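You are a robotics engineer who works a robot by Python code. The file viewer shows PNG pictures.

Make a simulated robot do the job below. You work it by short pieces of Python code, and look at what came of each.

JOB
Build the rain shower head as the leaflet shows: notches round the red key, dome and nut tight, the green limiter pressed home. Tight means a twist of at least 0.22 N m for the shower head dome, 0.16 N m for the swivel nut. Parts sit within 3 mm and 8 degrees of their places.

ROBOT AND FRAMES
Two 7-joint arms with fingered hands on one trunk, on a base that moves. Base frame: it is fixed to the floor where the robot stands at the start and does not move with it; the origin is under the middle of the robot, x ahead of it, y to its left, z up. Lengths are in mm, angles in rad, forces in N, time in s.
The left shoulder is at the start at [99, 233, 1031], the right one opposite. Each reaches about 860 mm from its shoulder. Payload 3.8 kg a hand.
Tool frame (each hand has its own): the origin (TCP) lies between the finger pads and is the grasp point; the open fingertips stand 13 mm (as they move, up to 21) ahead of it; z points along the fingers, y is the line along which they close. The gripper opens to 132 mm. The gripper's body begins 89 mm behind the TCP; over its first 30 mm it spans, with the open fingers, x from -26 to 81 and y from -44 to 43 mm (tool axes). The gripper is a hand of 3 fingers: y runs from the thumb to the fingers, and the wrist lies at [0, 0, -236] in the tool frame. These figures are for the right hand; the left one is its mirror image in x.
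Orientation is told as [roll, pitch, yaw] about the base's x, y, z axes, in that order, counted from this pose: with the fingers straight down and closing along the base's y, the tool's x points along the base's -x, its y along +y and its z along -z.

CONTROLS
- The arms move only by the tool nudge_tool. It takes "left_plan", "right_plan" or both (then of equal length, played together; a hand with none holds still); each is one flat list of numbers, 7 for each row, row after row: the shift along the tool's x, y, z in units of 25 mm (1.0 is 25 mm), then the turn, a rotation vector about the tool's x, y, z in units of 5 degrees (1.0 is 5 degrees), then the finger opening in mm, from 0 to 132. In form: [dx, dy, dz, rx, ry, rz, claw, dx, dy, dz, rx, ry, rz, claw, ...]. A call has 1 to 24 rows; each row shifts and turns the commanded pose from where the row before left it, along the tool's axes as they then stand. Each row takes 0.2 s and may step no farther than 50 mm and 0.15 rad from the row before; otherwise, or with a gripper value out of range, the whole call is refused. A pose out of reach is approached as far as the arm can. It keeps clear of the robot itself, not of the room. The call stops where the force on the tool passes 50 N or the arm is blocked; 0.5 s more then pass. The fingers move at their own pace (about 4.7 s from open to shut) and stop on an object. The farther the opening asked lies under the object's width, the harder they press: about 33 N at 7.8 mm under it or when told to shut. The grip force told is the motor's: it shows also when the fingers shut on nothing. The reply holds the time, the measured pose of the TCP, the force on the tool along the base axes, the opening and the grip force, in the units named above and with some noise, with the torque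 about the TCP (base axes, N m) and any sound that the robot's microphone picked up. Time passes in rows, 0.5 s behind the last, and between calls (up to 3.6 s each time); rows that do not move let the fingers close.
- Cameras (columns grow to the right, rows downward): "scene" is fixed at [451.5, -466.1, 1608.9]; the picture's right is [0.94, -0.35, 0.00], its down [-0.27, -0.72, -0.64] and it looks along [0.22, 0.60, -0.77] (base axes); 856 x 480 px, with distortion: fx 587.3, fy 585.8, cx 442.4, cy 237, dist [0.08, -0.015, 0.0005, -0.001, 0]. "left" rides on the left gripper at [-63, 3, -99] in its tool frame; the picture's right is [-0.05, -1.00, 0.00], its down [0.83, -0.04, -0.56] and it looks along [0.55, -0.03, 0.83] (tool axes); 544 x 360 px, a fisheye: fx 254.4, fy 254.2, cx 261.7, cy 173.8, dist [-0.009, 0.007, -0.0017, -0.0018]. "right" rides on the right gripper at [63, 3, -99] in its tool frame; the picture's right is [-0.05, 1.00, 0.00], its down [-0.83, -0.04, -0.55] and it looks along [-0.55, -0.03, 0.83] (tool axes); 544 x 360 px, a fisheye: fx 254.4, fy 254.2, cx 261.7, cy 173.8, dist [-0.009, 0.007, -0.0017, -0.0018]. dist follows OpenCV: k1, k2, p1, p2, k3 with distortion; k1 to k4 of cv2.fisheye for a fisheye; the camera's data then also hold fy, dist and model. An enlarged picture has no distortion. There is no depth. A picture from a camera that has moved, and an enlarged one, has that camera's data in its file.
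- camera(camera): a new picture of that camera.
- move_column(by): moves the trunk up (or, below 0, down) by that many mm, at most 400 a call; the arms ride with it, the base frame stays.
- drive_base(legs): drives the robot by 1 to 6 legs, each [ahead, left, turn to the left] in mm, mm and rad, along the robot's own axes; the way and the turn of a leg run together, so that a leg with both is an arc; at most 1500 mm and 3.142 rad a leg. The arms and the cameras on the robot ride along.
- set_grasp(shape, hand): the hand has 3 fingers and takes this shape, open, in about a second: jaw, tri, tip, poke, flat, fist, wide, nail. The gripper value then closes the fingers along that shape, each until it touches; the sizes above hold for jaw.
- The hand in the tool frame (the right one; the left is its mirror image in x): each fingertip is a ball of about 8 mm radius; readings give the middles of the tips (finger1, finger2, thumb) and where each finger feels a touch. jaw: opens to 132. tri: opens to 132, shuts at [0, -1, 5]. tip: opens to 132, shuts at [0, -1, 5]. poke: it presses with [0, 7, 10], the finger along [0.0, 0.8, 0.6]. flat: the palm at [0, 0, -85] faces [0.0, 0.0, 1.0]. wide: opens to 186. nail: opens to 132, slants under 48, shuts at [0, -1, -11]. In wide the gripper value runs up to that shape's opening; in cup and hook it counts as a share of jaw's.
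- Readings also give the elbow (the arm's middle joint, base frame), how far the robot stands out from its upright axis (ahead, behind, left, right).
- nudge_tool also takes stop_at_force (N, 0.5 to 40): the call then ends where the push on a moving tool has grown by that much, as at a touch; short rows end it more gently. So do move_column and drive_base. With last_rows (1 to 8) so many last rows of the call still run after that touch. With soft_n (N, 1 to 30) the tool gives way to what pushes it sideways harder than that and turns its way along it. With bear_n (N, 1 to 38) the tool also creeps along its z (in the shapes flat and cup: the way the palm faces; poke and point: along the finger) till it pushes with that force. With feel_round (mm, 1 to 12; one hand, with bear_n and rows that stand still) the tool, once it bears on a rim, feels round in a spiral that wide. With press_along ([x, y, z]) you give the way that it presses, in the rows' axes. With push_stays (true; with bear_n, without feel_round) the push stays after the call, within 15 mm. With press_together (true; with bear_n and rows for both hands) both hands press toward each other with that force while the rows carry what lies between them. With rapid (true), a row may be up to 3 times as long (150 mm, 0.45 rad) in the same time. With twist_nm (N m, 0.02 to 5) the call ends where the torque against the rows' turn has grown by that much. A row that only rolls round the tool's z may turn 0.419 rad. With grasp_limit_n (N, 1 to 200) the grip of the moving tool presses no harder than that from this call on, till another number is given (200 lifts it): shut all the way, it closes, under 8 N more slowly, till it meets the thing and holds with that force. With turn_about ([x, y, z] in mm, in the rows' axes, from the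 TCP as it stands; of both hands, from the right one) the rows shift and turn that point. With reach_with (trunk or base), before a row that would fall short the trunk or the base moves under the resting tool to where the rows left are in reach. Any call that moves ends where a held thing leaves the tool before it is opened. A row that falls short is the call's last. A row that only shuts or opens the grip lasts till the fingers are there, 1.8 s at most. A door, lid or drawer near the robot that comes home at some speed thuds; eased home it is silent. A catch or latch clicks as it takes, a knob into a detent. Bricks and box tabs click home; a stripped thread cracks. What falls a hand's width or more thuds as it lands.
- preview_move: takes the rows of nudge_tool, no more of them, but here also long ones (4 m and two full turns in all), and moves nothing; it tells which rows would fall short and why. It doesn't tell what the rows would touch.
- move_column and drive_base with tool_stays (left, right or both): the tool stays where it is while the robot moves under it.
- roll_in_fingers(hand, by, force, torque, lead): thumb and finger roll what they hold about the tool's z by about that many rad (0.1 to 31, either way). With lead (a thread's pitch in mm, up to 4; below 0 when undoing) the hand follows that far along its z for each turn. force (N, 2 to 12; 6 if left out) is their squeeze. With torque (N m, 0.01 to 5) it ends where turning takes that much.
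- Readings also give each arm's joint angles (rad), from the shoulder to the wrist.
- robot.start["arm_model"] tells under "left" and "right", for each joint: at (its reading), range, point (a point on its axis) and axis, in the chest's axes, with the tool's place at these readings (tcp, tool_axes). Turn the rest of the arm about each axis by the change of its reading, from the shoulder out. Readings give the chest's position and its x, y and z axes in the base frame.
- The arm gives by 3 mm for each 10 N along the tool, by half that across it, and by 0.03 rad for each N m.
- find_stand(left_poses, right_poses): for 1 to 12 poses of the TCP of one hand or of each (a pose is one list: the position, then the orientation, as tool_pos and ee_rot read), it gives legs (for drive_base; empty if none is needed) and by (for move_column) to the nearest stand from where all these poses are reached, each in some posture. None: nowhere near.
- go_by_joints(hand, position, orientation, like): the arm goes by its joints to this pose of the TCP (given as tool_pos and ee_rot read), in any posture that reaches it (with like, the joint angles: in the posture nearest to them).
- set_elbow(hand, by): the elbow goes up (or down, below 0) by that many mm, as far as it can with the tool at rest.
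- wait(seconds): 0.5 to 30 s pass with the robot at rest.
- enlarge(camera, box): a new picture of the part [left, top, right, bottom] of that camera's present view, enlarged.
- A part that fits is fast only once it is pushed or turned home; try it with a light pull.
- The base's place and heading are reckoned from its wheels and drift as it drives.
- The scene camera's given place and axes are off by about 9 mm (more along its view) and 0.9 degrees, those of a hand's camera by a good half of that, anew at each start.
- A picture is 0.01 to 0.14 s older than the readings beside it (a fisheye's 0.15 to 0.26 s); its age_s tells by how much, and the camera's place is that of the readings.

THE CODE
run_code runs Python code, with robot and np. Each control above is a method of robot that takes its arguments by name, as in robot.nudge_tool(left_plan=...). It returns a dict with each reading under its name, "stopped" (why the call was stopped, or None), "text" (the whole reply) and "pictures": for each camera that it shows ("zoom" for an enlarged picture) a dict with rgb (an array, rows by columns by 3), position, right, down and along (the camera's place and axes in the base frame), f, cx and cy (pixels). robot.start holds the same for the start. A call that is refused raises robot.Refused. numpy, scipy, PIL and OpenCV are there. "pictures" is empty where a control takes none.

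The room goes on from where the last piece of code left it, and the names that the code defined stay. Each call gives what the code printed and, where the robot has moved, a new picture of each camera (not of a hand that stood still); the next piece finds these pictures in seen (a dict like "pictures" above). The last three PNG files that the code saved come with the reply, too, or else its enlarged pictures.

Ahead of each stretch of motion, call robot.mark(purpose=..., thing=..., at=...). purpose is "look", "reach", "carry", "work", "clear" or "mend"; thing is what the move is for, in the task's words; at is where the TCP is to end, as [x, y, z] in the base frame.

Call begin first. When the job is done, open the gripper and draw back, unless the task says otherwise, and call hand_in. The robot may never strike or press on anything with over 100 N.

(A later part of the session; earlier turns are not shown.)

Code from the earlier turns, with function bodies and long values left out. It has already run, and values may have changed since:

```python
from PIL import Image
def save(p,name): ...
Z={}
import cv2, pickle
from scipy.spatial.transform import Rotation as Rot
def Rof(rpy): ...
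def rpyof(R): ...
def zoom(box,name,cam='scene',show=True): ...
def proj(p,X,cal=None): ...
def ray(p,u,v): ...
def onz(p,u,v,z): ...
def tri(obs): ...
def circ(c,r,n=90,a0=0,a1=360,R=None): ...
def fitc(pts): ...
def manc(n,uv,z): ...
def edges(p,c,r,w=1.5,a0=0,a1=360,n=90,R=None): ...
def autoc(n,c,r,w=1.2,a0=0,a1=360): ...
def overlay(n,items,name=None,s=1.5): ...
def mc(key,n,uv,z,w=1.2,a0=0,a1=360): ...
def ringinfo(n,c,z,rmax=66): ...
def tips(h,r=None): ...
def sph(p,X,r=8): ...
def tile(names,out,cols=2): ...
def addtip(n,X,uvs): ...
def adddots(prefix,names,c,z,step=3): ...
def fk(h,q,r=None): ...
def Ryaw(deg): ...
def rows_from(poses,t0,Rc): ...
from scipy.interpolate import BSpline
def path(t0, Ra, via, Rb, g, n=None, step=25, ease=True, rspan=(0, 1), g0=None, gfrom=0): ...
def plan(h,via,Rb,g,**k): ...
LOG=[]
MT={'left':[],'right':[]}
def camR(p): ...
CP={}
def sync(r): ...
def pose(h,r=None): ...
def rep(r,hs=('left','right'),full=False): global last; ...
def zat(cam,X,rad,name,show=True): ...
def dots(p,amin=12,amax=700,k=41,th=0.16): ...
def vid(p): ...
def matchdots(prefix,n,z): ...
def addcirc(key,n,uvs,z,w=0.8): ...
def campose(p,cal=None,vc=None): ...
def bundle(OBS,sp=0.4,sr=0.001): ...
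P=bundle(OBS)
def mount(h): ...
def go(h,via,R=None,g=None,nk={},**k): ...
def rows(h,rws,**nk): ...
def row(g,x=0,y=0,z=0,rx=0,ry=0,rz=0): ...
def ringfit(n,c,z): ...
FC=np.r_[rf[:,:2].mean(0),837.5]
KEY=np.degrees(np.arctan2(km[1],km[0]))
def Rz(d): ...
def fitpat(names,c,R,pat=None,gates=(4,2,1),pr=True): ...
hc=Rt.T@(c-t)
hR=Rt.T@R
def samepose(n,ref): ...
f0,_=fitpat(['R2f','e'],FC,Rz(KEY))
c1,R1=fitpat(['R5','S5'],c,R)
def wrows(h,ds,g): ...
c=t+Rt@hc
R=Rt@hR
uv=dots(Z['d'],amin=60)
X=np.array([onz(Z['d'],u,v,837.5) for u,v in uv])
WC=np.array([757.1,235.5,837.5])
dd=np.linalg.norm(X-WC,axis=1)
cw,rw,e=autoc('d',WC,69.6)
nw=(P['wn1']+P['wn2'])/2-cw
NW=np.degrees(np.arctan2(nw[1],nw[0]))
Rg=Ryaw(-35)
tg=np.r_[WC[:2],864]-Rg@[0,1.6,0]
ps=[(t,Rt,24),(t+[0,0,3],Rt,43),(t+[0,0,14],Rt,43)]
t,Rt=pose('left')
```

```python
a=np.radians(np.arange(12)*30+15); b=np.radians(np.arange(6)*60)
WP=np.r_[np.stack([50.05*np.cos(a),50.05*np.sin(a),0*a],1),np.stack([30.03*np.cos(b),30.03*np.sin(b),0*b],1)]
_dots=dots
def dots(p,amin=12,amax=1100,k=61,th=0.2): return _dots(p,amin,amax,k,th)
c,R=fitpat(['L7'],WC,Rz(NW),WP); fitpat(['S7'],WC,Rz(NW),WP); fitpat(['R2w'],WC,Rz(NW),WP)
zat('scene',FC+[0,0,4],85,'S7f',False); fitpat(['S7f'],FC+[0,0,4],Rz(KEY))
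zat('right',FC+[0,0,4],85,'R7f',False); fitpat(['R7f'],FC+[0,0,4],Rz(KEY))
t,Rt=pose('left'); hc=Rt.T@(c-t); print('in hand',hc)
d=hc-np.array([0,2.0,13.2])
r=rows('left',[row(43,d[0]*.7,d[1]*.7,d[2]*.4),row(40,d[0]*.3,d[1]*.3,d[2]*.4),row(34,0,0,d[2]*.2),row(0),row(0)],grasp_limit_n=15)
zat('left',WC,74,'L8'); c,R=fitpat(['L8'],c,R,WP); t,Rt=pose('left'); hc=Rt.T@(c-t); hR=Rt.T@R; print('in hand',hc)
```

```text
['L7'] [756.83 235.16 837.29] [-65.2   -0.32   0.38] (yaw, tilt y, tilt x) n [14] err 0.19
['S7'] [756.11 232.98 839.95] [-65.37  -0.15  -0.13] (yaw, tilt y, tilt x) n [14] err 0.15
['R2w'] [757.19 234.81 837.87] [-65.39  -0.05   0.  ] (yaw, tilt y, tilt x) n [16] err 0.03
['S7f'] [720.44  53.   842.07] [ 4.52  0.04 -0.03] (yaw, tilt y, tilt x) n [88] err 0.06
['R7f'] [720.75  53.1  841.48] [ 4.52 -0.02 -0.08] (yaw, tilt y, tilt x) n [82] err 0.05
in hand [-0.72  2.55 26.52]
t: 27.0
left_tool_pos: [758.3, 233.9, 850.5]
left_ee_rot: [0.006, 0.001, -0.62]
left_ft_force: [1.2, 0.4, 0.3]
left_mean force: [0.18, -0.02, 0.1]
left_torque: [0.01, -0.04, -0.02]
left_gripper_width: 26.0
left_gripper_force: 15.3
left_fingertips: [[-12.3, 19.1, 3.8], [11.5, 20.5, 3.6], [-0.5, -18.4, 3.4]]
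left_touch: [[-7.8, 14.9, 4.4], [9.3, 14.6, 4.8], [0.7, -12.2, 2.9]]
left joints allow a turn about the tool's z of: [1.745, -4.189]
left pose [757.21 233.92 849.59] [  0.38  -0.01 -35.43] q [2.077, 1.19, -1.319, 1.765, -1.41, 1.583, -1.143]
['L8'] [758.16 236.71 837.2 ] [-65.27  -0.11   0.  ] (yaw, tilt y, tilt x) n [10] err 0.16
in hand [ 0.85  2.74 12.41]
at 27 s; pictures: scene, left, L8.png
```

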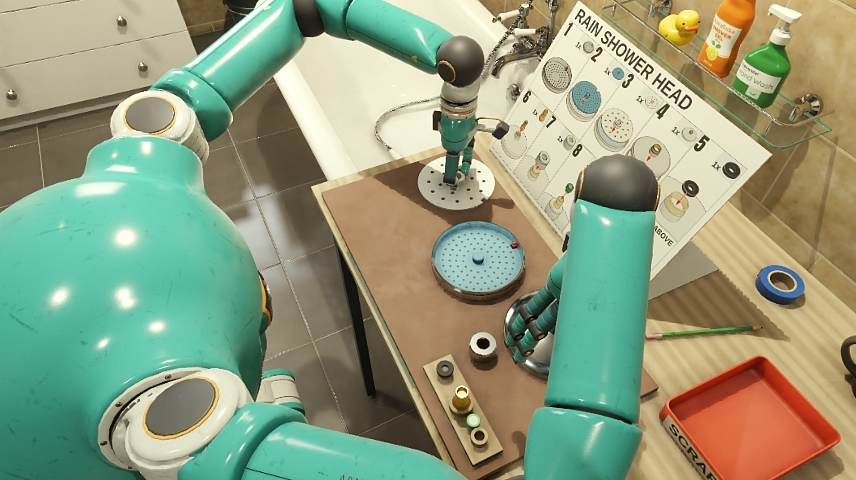

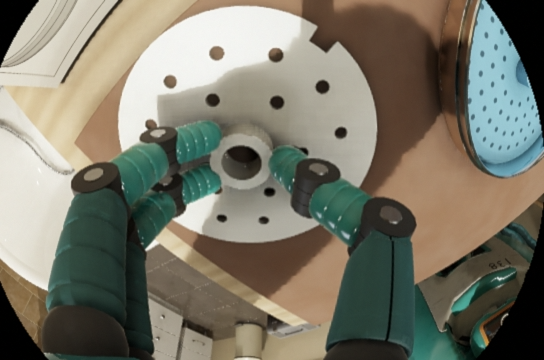

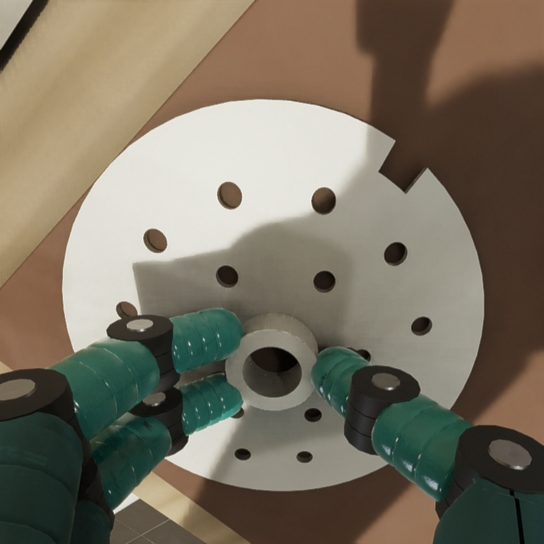

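```python
BC2=np.array([720.55,53.25,841.5])
Rg=Rz(KEY)@hR.T; tg=np.r_[BC2[:2],866]-Rg@hc; print(tg,np.degrees(rpyof(Rg)))
robot.mark(purpose='carry',thing='white plate',at=[float(tg[0]),float(tg[1]),857])
r=go('left',[t+[0,0,45],[tg[0]+8,tg[1]+40,tg[2]+18],tg],Rg,0,step=24,rspan=(.08,.95))
t,Rt=pose('left'); c=t+Rt@hc; R=Rt@hR
for cam,n in [('left','L9'),('scene','S9'),('right','R9')]:
    zat(cam,c-[0,0,8],85,n); c1,R1=fitpat([n],c,R,WP)
    if cam=='left': print('in hand',Rt.T@(c1-t))
print(autoc('S9',c1,69.9,1.5),autoc('R9',c1,69.9,1.5))
```

```text
[722.84  51.42 878.39] [ 0.31  0.08 34.28]
t: 30.0
left_tool_pos: [723.3, 51.8, 880.0]
left_ee_rot: [0.002, 0.009, 0.601]
left_ft_force: [0.1, -1.3, -0.8]
left_torque: [0.03, 0.05, 0.01]
left_gripper_width: 25.0
left_gripper_force: 14.9
left_fingertips: [[-12.8, 18.9, 4.8], [11.5, 20.5, 3.6], [-0.5, -18.4, 3.4]]
left_touch: [[-8.4, 15.0, 5.9], [9.0, 14.8, 3.6], [-0.8, -12.7, 2.8]]
left joints allow a turn about the tool's z of: [3.316, -3.142]
left pose [722.23  50.64 879.58] [ 0.26  0.58 34.51] q [2.297, 0.752, -1.405, 1.607, -1.309, 1.56, 0.386]
['L9'] [719.59  52.37 866.49] [ 4.81  1.25 -1.29] (yaw, tilt y, tilt x) n [8] err 0.07
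in hand [ 1.06  2.87 13.12]
['S9'] [719.99  51.81 868.06] [ 4.71  0.35 -1.36] (yaw, tilt y, tilt x) n [10] err 0.20
['R9'] [720.55  51.04 867.49] [ 2.51 -4.74  2.8 ] (yaw, tilt y, tilt x) n [3] err 0.00
(array([719.77,  51.51, 867.49]), np.float64(69.78448331412984), np.float64(0.15183235424932207)) (array([720.15,  50.89, 867.49]), np.float64(69.88382218907668), np.float64(0.6328914979436462))
at 30 s; pictures: scene, left, L9.png, S9.png, R9.png
```

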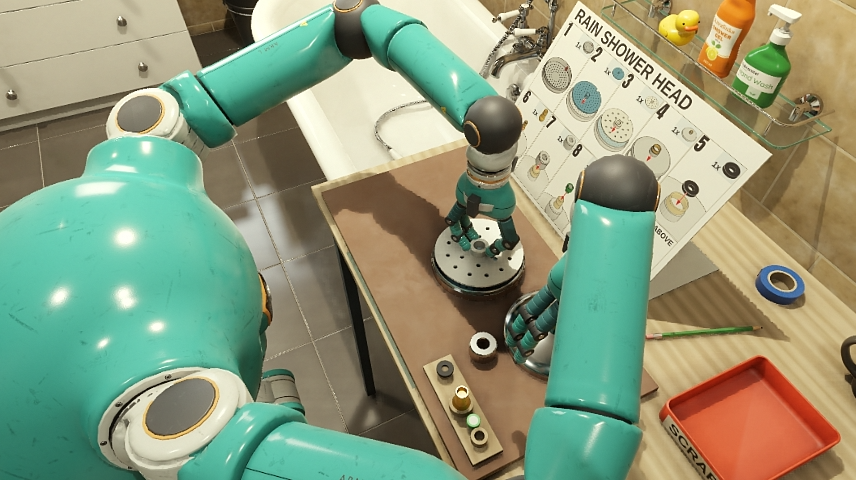

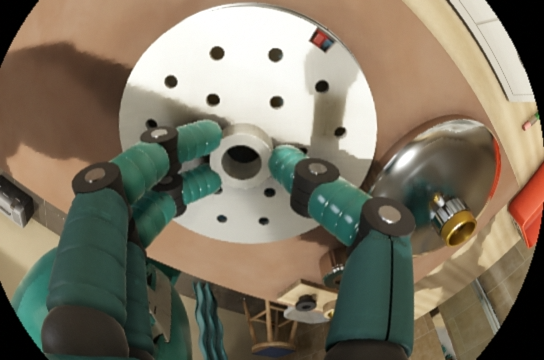

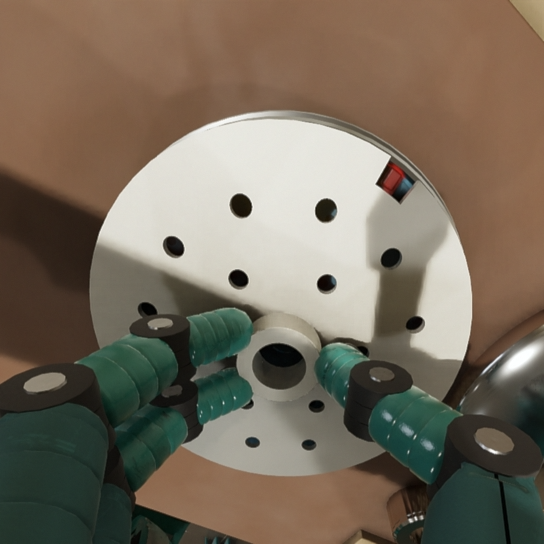

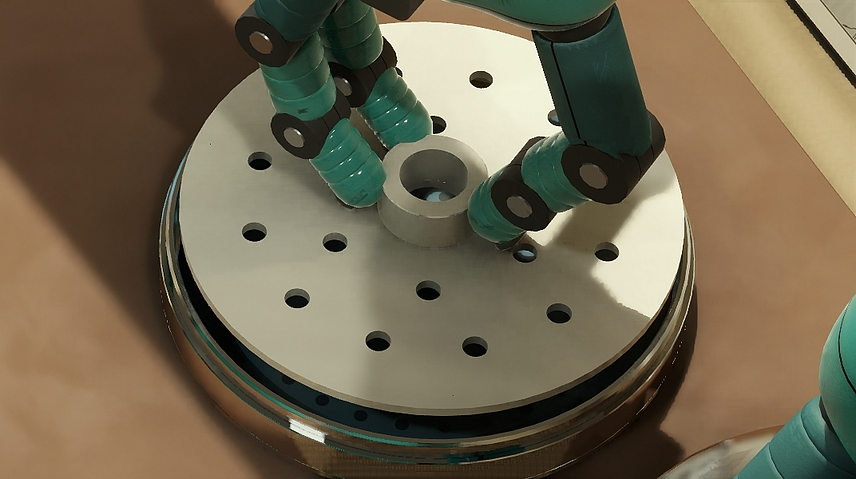

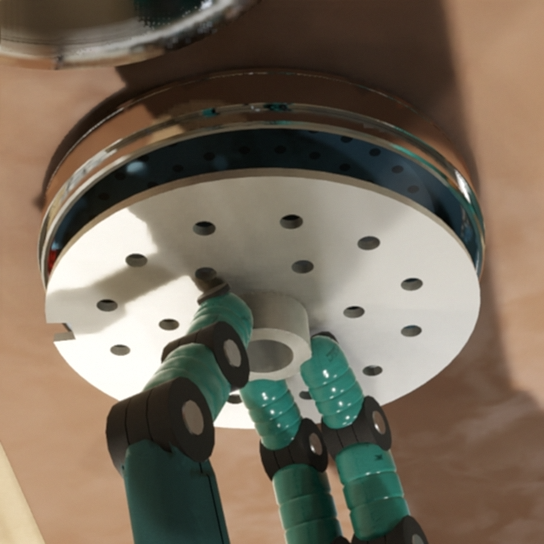

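```python
def tric(items,z,w=.6):
    o=[]
    for n,uvs in items:
        c,r=manc(n,uvs,z); c,r,e=autoc(n,c,r,w); uv=proj(Z[n],c); o.append((n,uv[0],uv[1])); print(' ',n,c,'dia %.2f err %.2f'%(2*r,e))
    X=tri(o); print('tri',X,[np.round(proj(Z[n],X)-[u,v],1) for n,u,v in o]); return X
X=tric([('S9',[(399,177),(467,177),(433,150),(433,203)]),('R9',[(240,355),(294,355),(267,339),(267,371)])],880)
cc,RR=fitpat(['R9'],np.array([720.3,52.3,867]),Rot.from_euler('zyx',[4.7,.8,-1.3],degrees=True).as_matrix(),WP)
cc,RR=fitpat(['R9','S9'],np.array([720.3,52.3,867]),Rot.from_euler('zyx',[4.7,.8,-1.3],degrees=True).as_matrix(),WP)
print(fitpat(['R7f','S7f'],FC+[0,0,4],Rz(KEY))[0])
overlay('R9',[circ(cc,69.9,R=RR),cc+WP@RR.T],s=2); overlay('S9',[circ(cc,69.9,R=RR),cc+WP@RR.T])
```

```text
S9 [720.72  53.23 880.  ] dia 18.69 err 0.04
  R9 [720.7   59.55 880.  ] dia 17.18 err 0.14
tri [720.22  51.02 884.31] [array([ 2.4, -3.6]), array([ 2.7, -2.9])]
['R9'] [720.34  52.29 867.  ] [ 8.03  0.5  -1.39] (yaw, tilt y, tilt x) n [1] err 0.00
['R9', 'S9'] [719.64  50.87 869.42] [ 4.53  0.04 -1.49] (yaw, tilt y, tilt x) n [1, 11] err 0.29
['R7f', 'S7f'] [720.75  53.6  841.14] [ 4.51 -0.01  0.01] (yaw, tilt y, tilt x) n [82, 88] err 0.14
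[720.75  53.6  841.14]
at 30 s; pictures: ov_R9.png, ov_S9.png
```

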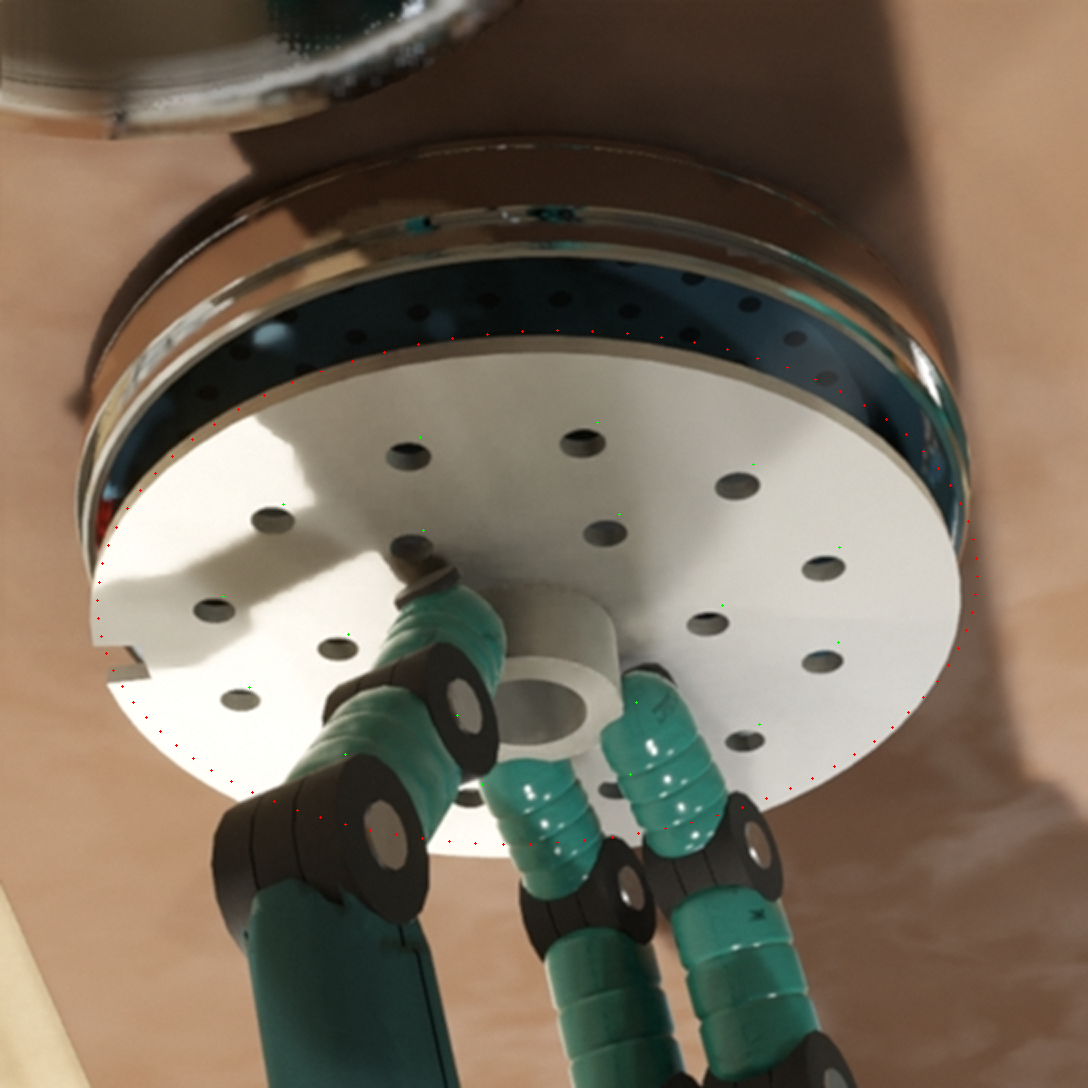

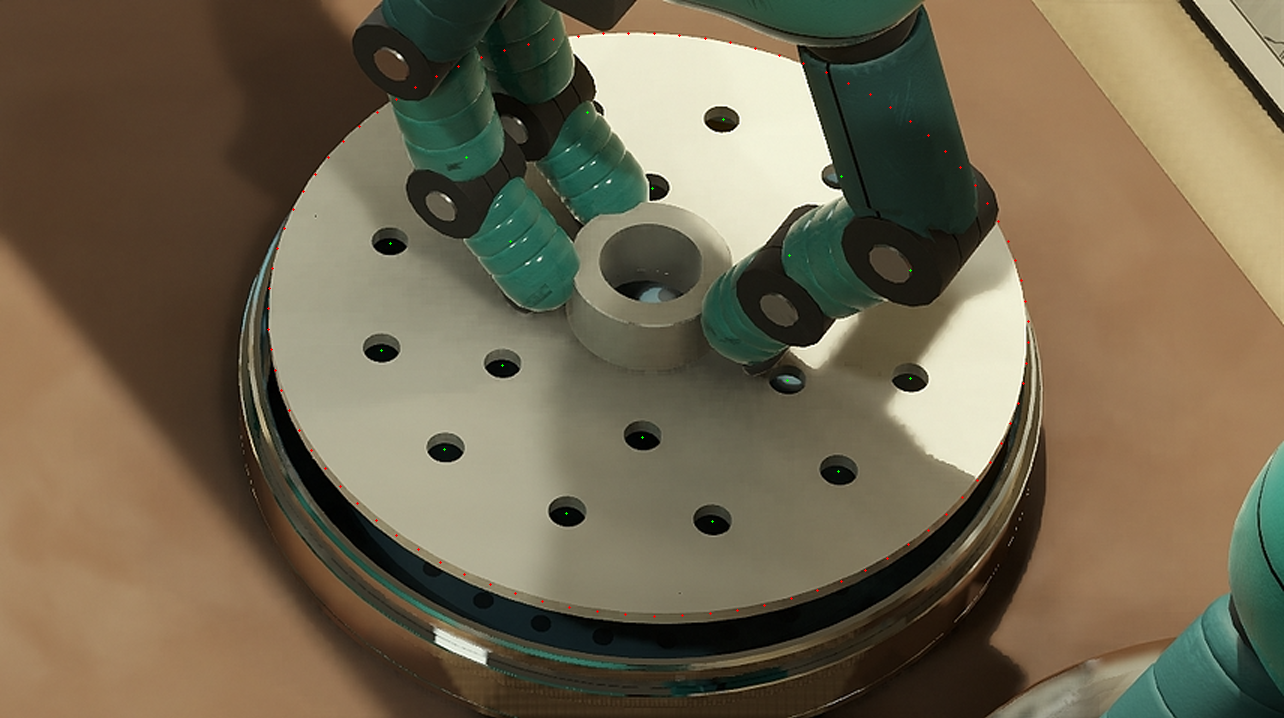

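```python
for n in ['R2f','R6','R7f','R9']: print(n,Z[n]['position'],np.degrees(Rot.from_matrix(camR(Z[n])@camR(Z['R2f']).T).as_rotvec()),Z[n]['f'],Z[n]['cx'],Z[n]['cy'])
print(np.array([l['right_tool_pos'] for l in LOG[-5:]]))
def rewarp(a,b):
    s=b['f']/a['f']; M=np.array([[s,0,b['cx']-s*a['cx']],[0,s,b['cy']-s*a['cy']]])
    return cv2.warpAffine(a['rgb'].astype('uint8'),M,b['rgb'].shape[1::-1])
w=rewarp(Z['R7f'],Z['R9']); im=Z['R9']['rgb'].copy().astype('uint8'); im[...,0]=w.mean(2); im[...,1]=im[...,2]=Z['R9']['rgb'].mean(2)
Image.fromarray(cv2.resize(im,None,fx=2,fy=2)).save('cmp.png')
cc,RR=fitpat(['R9'],np.array([721,55,868]),Rot.from_euler('zyx',[4.7,.8,-1.3],degrees=True).as_matrix(),WP,gates=(6,2,1))
cc,RR=fitpat(['R9','S9'],cc,RR,WP,gates=(7,4,3))
```

```text
R2f [ 736.6 -234.2 1064.1] [0. 0. 0.] 1143.3 173.7 -109.5
R6 [ 736.8 -234.1 1064. ] [-0.    0.01 -0.  ] 1038.6 173.8 -67.7
R7f [ 736.8 -234.1 1064. ] [ 0.   -0.   -0.01] 1037.7 169.4 -65.2
R9 [ 736.9 -234.2 1063.8] [-0.02  0.03  0.01] 986.3 168.7 -93.7
[[ 738.8 -172.2  965.6]
 [ 738.8 -172.2  965.6]
 [ 738.9 -172.3  965.6]
 [ 738.9 -172.2  965.6]
 [ 738.9 -172.3  965.3]]
['R9'] [721.69  55.48 869.22] [ 4.22  0.44 -1.29] (yaw, tilt y, tilt x) n [13] err 0.29
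['R9', 'S9'] [721.6   53.86 869.55] [ 3.84  1.08 -1.12] (yaw, tilt y, tilt x) n [14, 8] err 1.66
at 30 s; pictures: cmp.png
```

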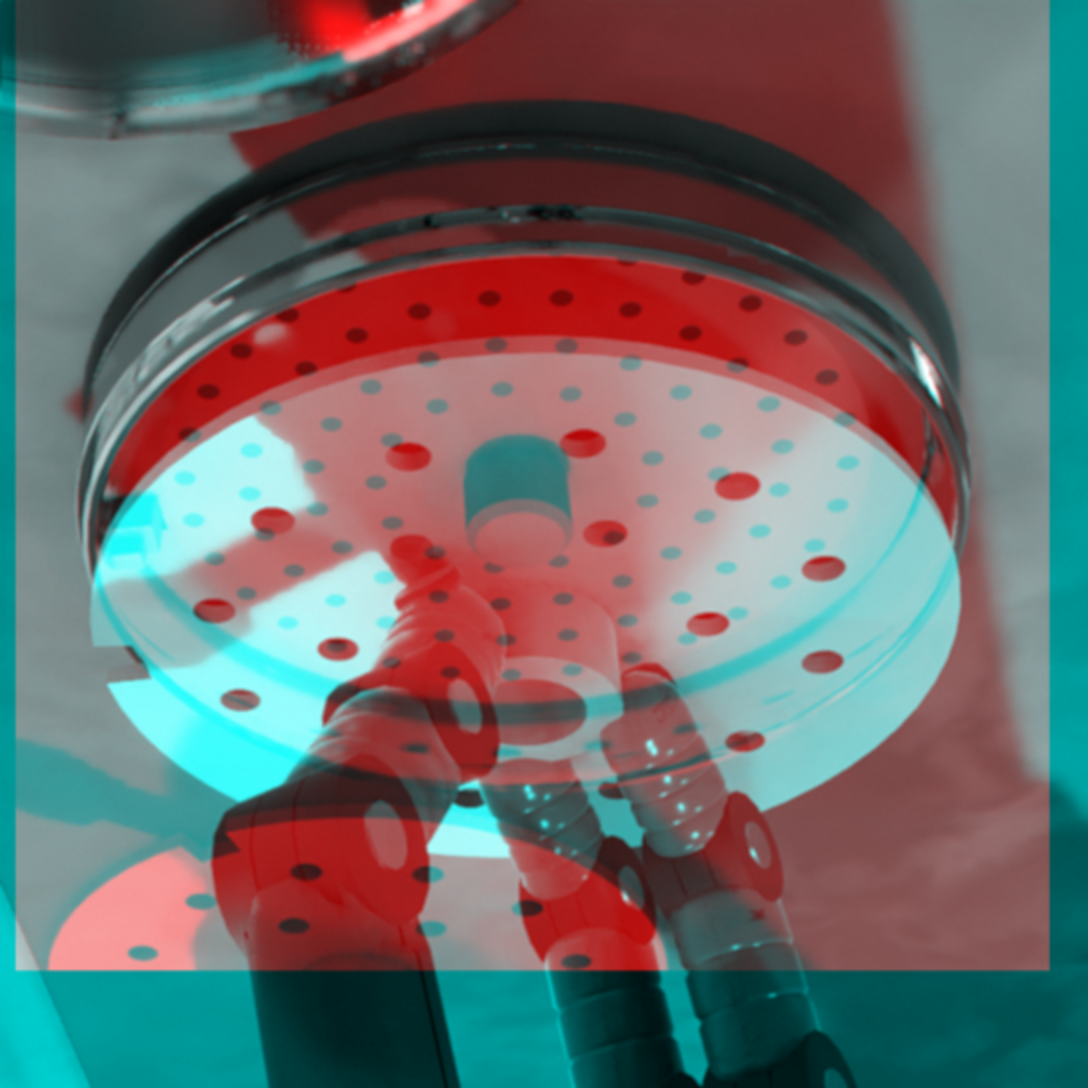

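```python
def refresh():
    for h in ['left','right']:
        p=robot.camera(camera=h)['pictures'][h]; p['cam']=h; CP[h]=p
refresh(); t,Rt=pose('left'); print(t,np.degrees(rpyof(Rt)))
R=Rot.from_euler('zyx',[4.7,.8,-1.3],degrees=True).as_matrix()
for cam,n in [('left','L9'),('scene','S9'),('right','R9')]:
    p=zat(cam,[720,53,860],85,n,False); print(p['age_s']); c1,R1=fitpat([n],np.array([720.5,53.5,868]),R,WP,gates=(6,3,1))
cc,RR=fitpat(['R9','S9'],c1,R1,WP,gates=(7,4,3)); print(robot.camera(camera='scene')['text'])
save(Z['R9'],'R9.png')
```

```text
[722.23  50.64 879.58] [ 0.26  0.58 34.51]
0.162
['L9'] [719.59  52.35 866.5 ] [ 4.81  1.18 -1.33] (yaw, tilt y, tilt x) n [8] err 0.09
0.041
['S9'] [720.05  51.84 868.01] [ 4.65  0.25 -1.32] (yaw, tilt y, tilt x) n [11] err 0.24
0.192
['R9'] [721.73  55.55 869.12] [ 4.22  0.43 -1.32] (yaw, tilt y, tilt x) n [13] err 0.30
['R9', 'S9'] [721.65  53.9  869.44] [ 3.82  1.1  -1.2 ] (yaw, tilt y, tilt x) n [14, 8] err 1.65
taken
at 30 s; pictures: R9.png
```

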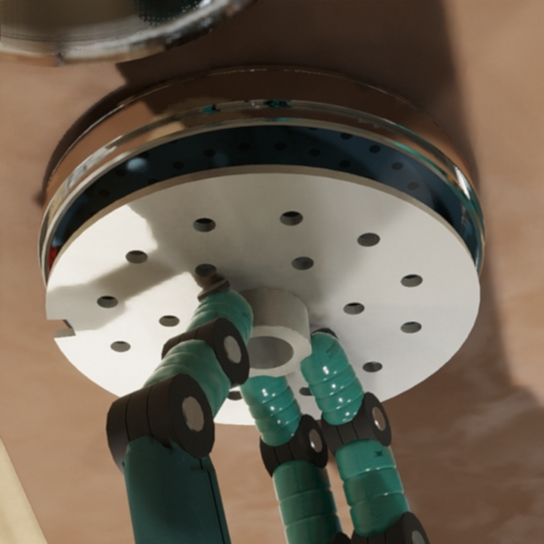

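```python
r=rep(robot.wait(seconds=0.5),('left',)); t,Rt=pose('left')
for cam,n in [('left','L9'),('scene','S9'),('right','R9')]:
    p=zat(cam,[720,53,860],85,n,False); c1,R1=fitpat([n],np.array([720.5,53,867]),R,WP,gates=(6,3,1))
cc,RR=fitpat(['R9','S9'],c1,R1,WP,gates=(7,4,3))
save(Z['R9'],'R9.png')
```

```text
t: 30.5
left_tool_pos: [723.2, 52.0, 879.9]
left_ee_rot: [0.003, 0.008, 0.598]
left_ft_force: [0.2, 0.2, -0.1]
left_mean force: [0.01, -0.32, -0.38]
left_torque: [-0.02, 0.04, 0.01]
left_gripper_width: 25.0
left_gripper_force: 15.5
left_fingertips: [[-12.8, 18.9, 4.8], [11.5, 20.5, 3.6], [-0.5, -18.4, 3.4]]
left_touch: [[-8.0, 14.8, 4.7], [8.2, 15.2, 4.3], [0.0, -12.4, 3.3]]
left pose [722.18  50.94 879.53] [ 0.19  0.6  34.37] q [2.297, 0.754, -1.405, 1.607, -1.309, 1.56, 0.384]
['L9'] [719.5   52.65 866.43] [ 4.71  1.1  -1.52] (yaw, tilt y, tilt x) n [8] err 0.07
['S9'] [720.    52.11 867.72] [ 4.58  0.32 -1.43] (yaw, tilt y, tilt x) n [10] err 0.17
['R9'] [720.81  51.92 867.28] [ 4.46  0.32 -1.43] (yaw, tilt y, tilt x) n [13] err 0.22
['R9', 'S9'] [720.58  53.01 866.5 ] [ 4.48  0.28 -1.29] (yaw, tilt y, tilt x) n [15, 11] err 0.29
at 30 s; pictures: scene, R9.png
```

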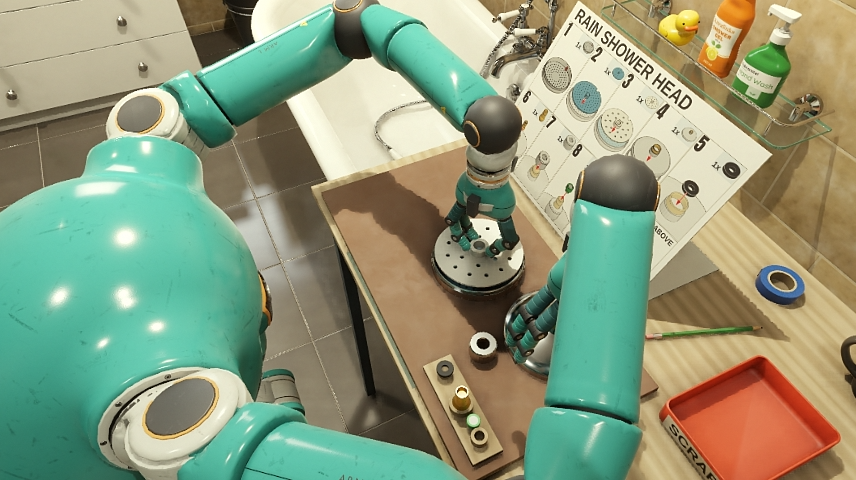

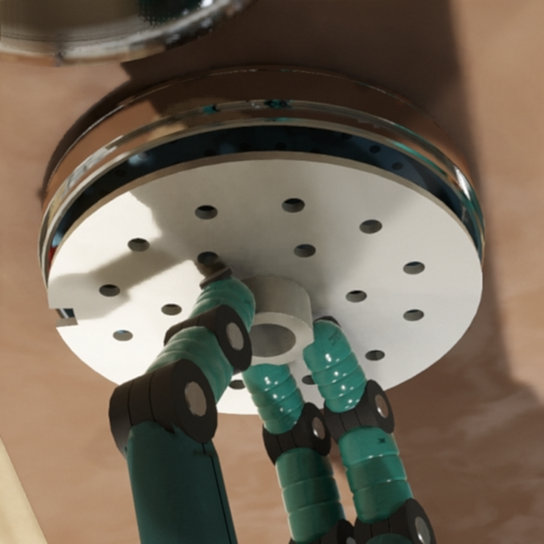

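```python
t,Rt=pose('left'); dR=Rot.from_rotvec(np.radians([1.35,-.4,0])).as_matrix(); hc=np.array([1,2.9,13.1])
R2=dR@Rt; t2=t+Rt@hc-R2@hc+[.15,.6,-2]
ps=[(t2,R2,0)]
for dz in [2.5]*3+[2]*4+[1.4]*7: ps.append((ps[-1][0]+[0,0,-dz],R2,0))
r=rep(robot.nudge_tool(left_plan=rows_from(ps,t,Rt),stop_at_force=3),('left',))
t,Rt=pose('left'); c=t+Rt@hc
for cam,n in [('left','L10'),('scene','S10'),('right','R10')]:
    p=zat(cam,c,85,n); c1,R1=fitpat([n],c,Rz(KEY),WP,gates=(5,3,1))
```

```text
t: 33.7
left_tool_pos: [723.2, 52.1, 857.1]
left_ee_rot: [0.015, -0.017, 0.6]
left_ft_force: [0.7, -1.4, -0.4]
left_torque: [-0.08, -0.06, 0.0]
left_gripper_width: 23.3
left_gripper_force: 14.7
left_fingertips: [[-12.8, 18.9, 4.8], [11.5, 18.8, 4.2], [0.0, -18.7, 4.1]]
left_touch: [[-8.4, 14.7, 4.4], [9.4, 13.9, 4.3], [0.9, -13.1, 4.0]]
left joints allow a turn about the tool's z of: [3.316, -2.618]
stopped in row 14 (left hand): the force on the tool changed by as much as was asked; the commanded pose now lies on the row's line, as far along as the tool got
left pose [723.28  52.04 858.18] [ 0.9  -0.96 34.29] q [2.272, 0.737, -1.431, 1.623, -1.353, 1.541, 0.403]
['L10'] [721.12  54.05 846.06] [ 4.59 -0.54 -0.05] (yaw, tilt y, tilt x) n [8] err 0.11
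['S10'] [720.89  54.16 844.4 ] [ 4.48 -0.41  0.23] (yaw, tilt y, tilt x) n [11] err 0.50
['R10'] [720.98  53.27 844.84] [ 4.52 -0.14 -0.07] (yaw, tilt y, tilt x) n [11] err 0.16
at 34 s; pictures: scene, left, L10.png, S10.png, R10.png
```

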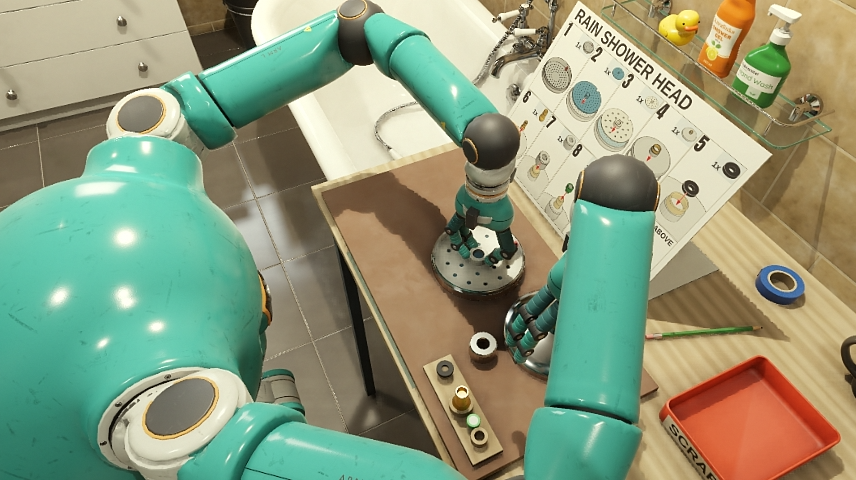

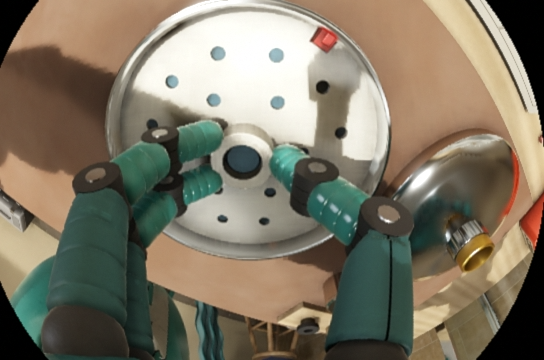

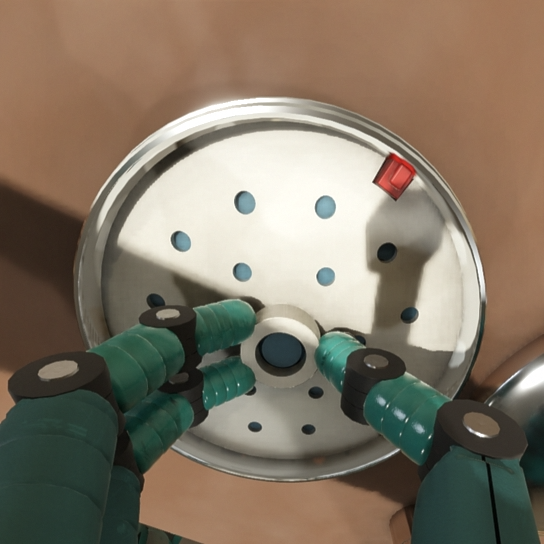

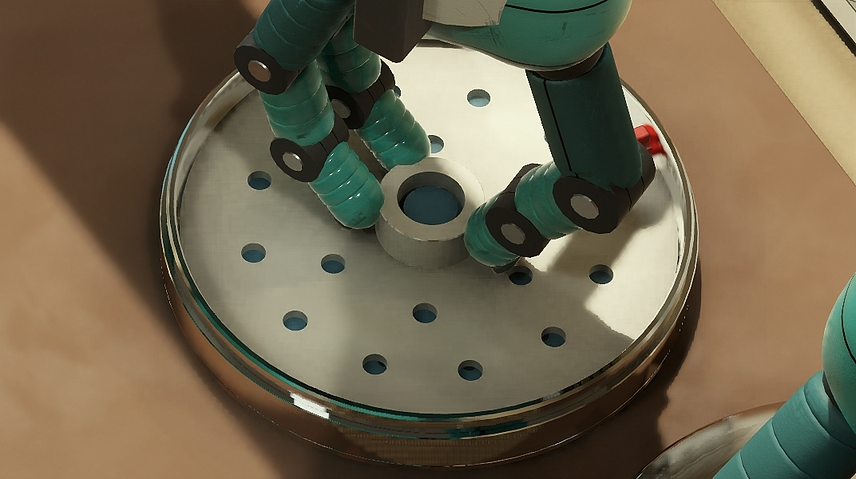

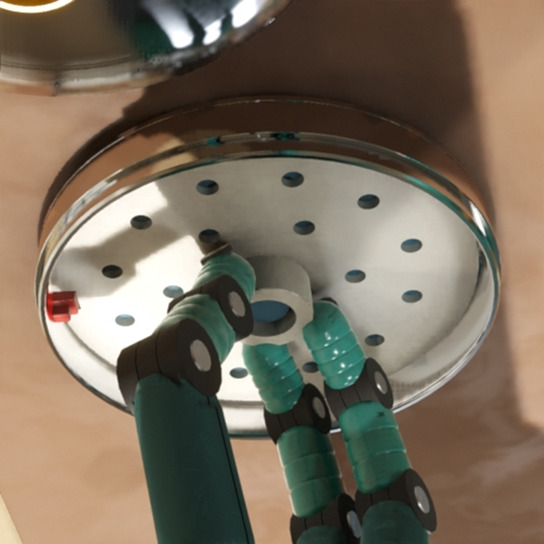

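```python
NK=P['neck'].copy()
zat('left',NK-[0,0,12],32,'L10d',False); zat('right',NK-[0,0,10],32,'R10d',False)
def prof(c,lst,n=60): return [circ([c[0],c[1],z],r,n) for r,z in lst]
pr=[(15,884.1),(15,873),(17,872),(17,859),(25,855),(76.5,834.5)]
for n in ['L10d','R10d','r3']: overlay(n,prof(NK,pr),s=1.3)
overlay('R10',prof(BC2,[(71.5,856.5),(73.5,856.5),(74,848),(76.5,847),(76.5,834.5)],120),s=1.3)
tile(['ov_L10d','ov_R10d','ov_r3','ov_R10'],'t1')
overlay('f',prof(NK,pr)+prof(P['nut'],[(18,858.6),(19.5,856.5),(19.5,834.5)]))
```

```text
at 34 s; pictures: t1.png, ov_f.png
```

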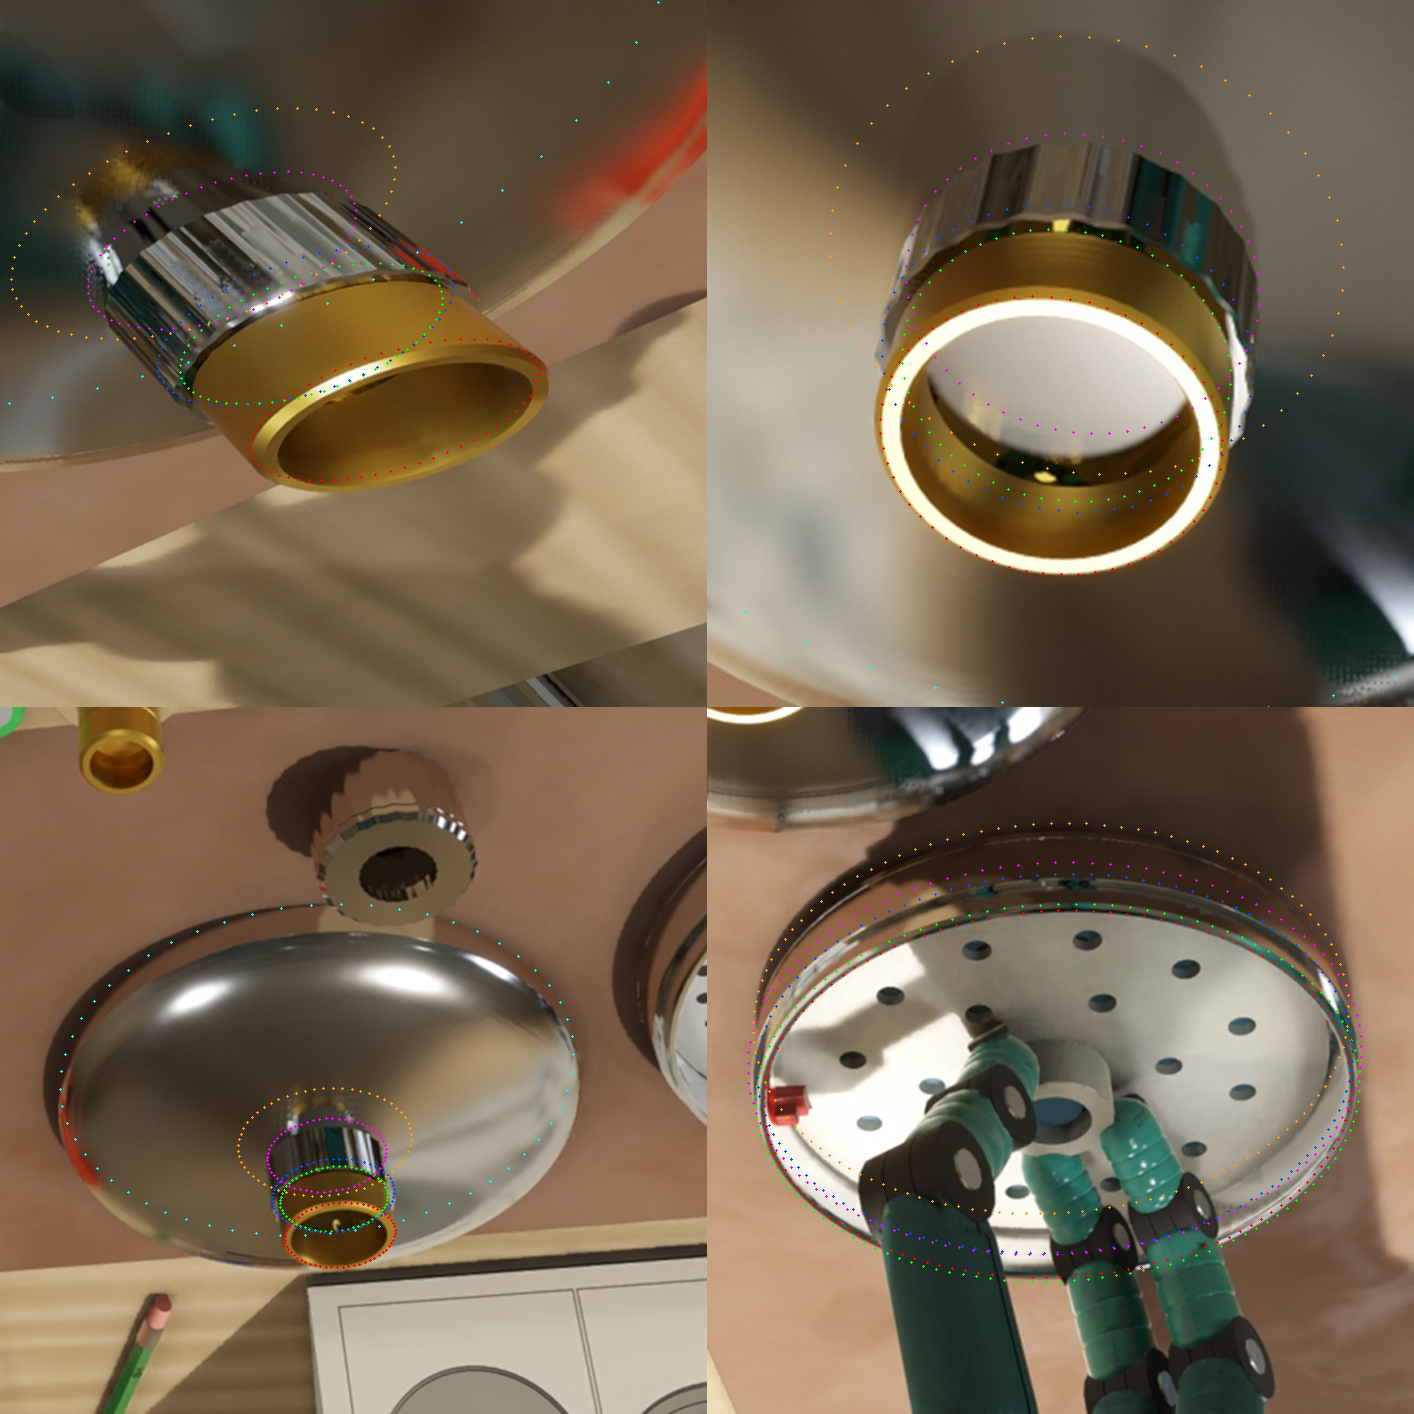

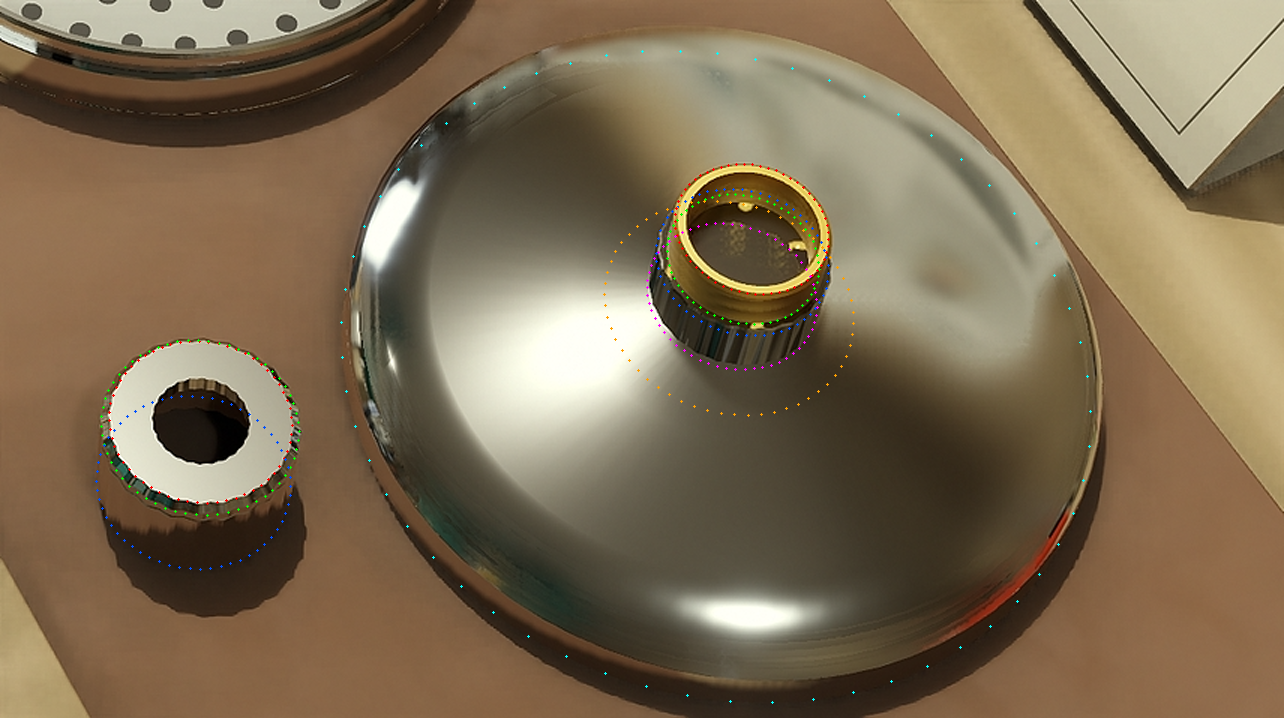

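```python
def path(t0,Ra,via,Rb,g,n=None,step=35,ease=.9,rspan=(0,1),g0=None,gfrom=0,w=None):
    cp=np.array([t0]+[np.array(v,float) for v in via]); k=min(2,len(cp)-1)
    kn=np.r_[[0]*k,np.linspace(0,1,len(cp)-k+1),[1]*k]; pts=BSpline(kn,cp,k)(np.linspace(0,1,600))
    s=np.r_[0,np.cumsum(np.linalg.norm(np.diff(pts,axis=0),axis=1))]; L=s[-1]
    if w is None: w=Rot.from_matrix(Ra.T@Rb).as_rotvec()
    def prof_(n):
        if n<4 or not ease: return np.arange(1,n+1)/n
        v=np.ones(n); v[0]=.35; v[1]=.75; v[-1]=.08; v[-2]=.35; v[-3]=min(v[-3],.75); return np.cumsum(v)/v.sum()
    def urs(u): return np.clip((u-rspan[0])/(rspan[1]-rspan[0]),0,1)
    if n is None:
        n=1
        while True:
            u=np.r_[0,prof_(n)]
            if np.diff(u).max()*L<=step and np.diff(urs(u)).max()*np.linalg.norm(w)<=.147: break
            n+=1
    out=[]
    for u in prof_(n):
        t=np.array([np.interp(u*L,s,pts[:,j]) for j in range(3)]) if L>0 else pts[0]
        out.append((t,Ra@Rot.from_rotvec(w*urs(u)).as_matrix(),g if (g0 is None or u>=gfrom) else g0))
    return out
robot.mark(purpose='clear',thing='white plate',at=[705,228,945])
r=rows('left',[row(38)])
t,Rt=pose('left'); Rg=Ryaw(105); tg=np.r_[NK[:2],890]-Rg@[0,1.5,0]
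lp=plan('left',[t+[0,0,55],[705,228,945]],Ryaw(92),70,n=15,rspan=(.1,1)); rp=plan('right',[tg+[0,0,60],tg],Rg,50,n=15)
print(robot.preview_move(left_plan=lp,right_plan=rp)['text'])
robot.mark(purpose='reach',thing='shower head dome',at=[float(tg[0]),float(tg[1]),872.5])
r=rep(robot.nudge_tool(left_plan=lp,right_plan=rp))
zat('right',NK,30,'R11'); c,rr,e=autoc('R11',NK,13.15,1.5); print(c,rr*2,e)
zat('scene',[720.6,53.3,850],85,'S11'); zat('left',[720.6,53.3,850],85,'L11'); zat('right',[720.6,53.3,850],85,'R11f',False)
for n in ['S11','L11','R11f']: fitpat([n],np.array([720.7,53.4,844.5]),Rz(KEY),WP,gates=(5,3,1))
```

```text
t: 34.9
left_tool_pos: [723.3, 52.3, 856.9]
left_ee_rot: [0.02, -0.016, 0.599]
left_ft_force: [-0.4, -1.0, -0.1]
left_mean force: [-0.3, -0.04, 0.59]
left_torque: [0.02, 0.03, 0.0]
left_gripper_width: 38.8
left_gripper_force: 0.0
left_fingertips: [[-13.0, 27.8, 5.3], [12.0, 27.0, 5.3], [0.0, -27.7, 4.5]]
left joints allow a turn about the tool's z of: [3.316, -2.618]
left pose [722.56  51.46 857.36] [ 1.12 -0.88 34.31] q [2.272, 0.735, -1.433, 1.621, -1.353, 1.543, 0.403]
every row is in reach
left fingertips at the last pose, as now bent (base frame): [[679.0, 240.0, 940.0], [680.0, 216.0, 940.0], [734.0, 230.0, 941.0]]
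right fingertips at the last pose, as now bent (base frame): [[706.0, -140.0, 885.0], [700.0, -117.0, 885.0], [847.0, -90.0, 886.0]]
t: 38.2
left_tool_pos: [706.1, 228.7, 946.9]
left_ee_rot: [-0.001, -0.001, 1.602]
left_ft_force: [0.2, -0.1, -0.6]
left_torque: [-0.03, 0.0, 0.0]
left_gripper_width: 68.7
left_gripper_force: 0.1
left_fingertips: [[-12.1, 42.5, 5.0], [12.3, 42.8, 5.1], [0.1, -43.7, 4.0]]
right_tool_pos: [775.2, -109.5, 889.6]
right_ee_rot: [-0.001, 0.003, 1.83]
right_ft_force: [0.1, 0.4, -0.1]
right_torque: [-0.02, 0.01, 0.0]
right_gripper_width: 48.7
right_gripper_force: 0.1
right_fingertips: [[12.0, 31.8, 4.8], [-12.2, 31.7, 5.2], [0.5, -33.3, 4.4]]
left joints allow a turn about the tool's z of: [4.189, -1.92]
right joints allow a turn about the tool's z of: [5.411, -0.524]
left pose [703.71 228.01 946.84] [ 0.02 -0.   91.87] q [2.379, 1.283, -1.426, 1.876, -1.18, 1.651, 1.157]
right pose [ 774.04 -110.16  889.78] [  0.1    0.05 104.78] q [2.066, 1.094, -1.171, 1.63, 1.714, -1.735, -2.377]
[ 772.5  -111.04  884.14] 26.220721253341843 0.0026149285245535836
['S11'] [721.21  54.66 844.23] [ 4.49 -0.14 -0.18] (yaw, tilt y, tilt x) n [18] err 0.10
['L11'] [719.4   52.3  846.64] [ 4.55  0.13 -0.03] (yaw, tilt y, tilt x) n [18] err 0.10
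['R11f'] [720.49  53.24 844.  ] [ 4.6   0.   -0.09] (yaw, tilt y, tilt x) n [17] err 0.05
at 38 s; pictures: scene, right, left, R11.png, S11.png, L11.png
```

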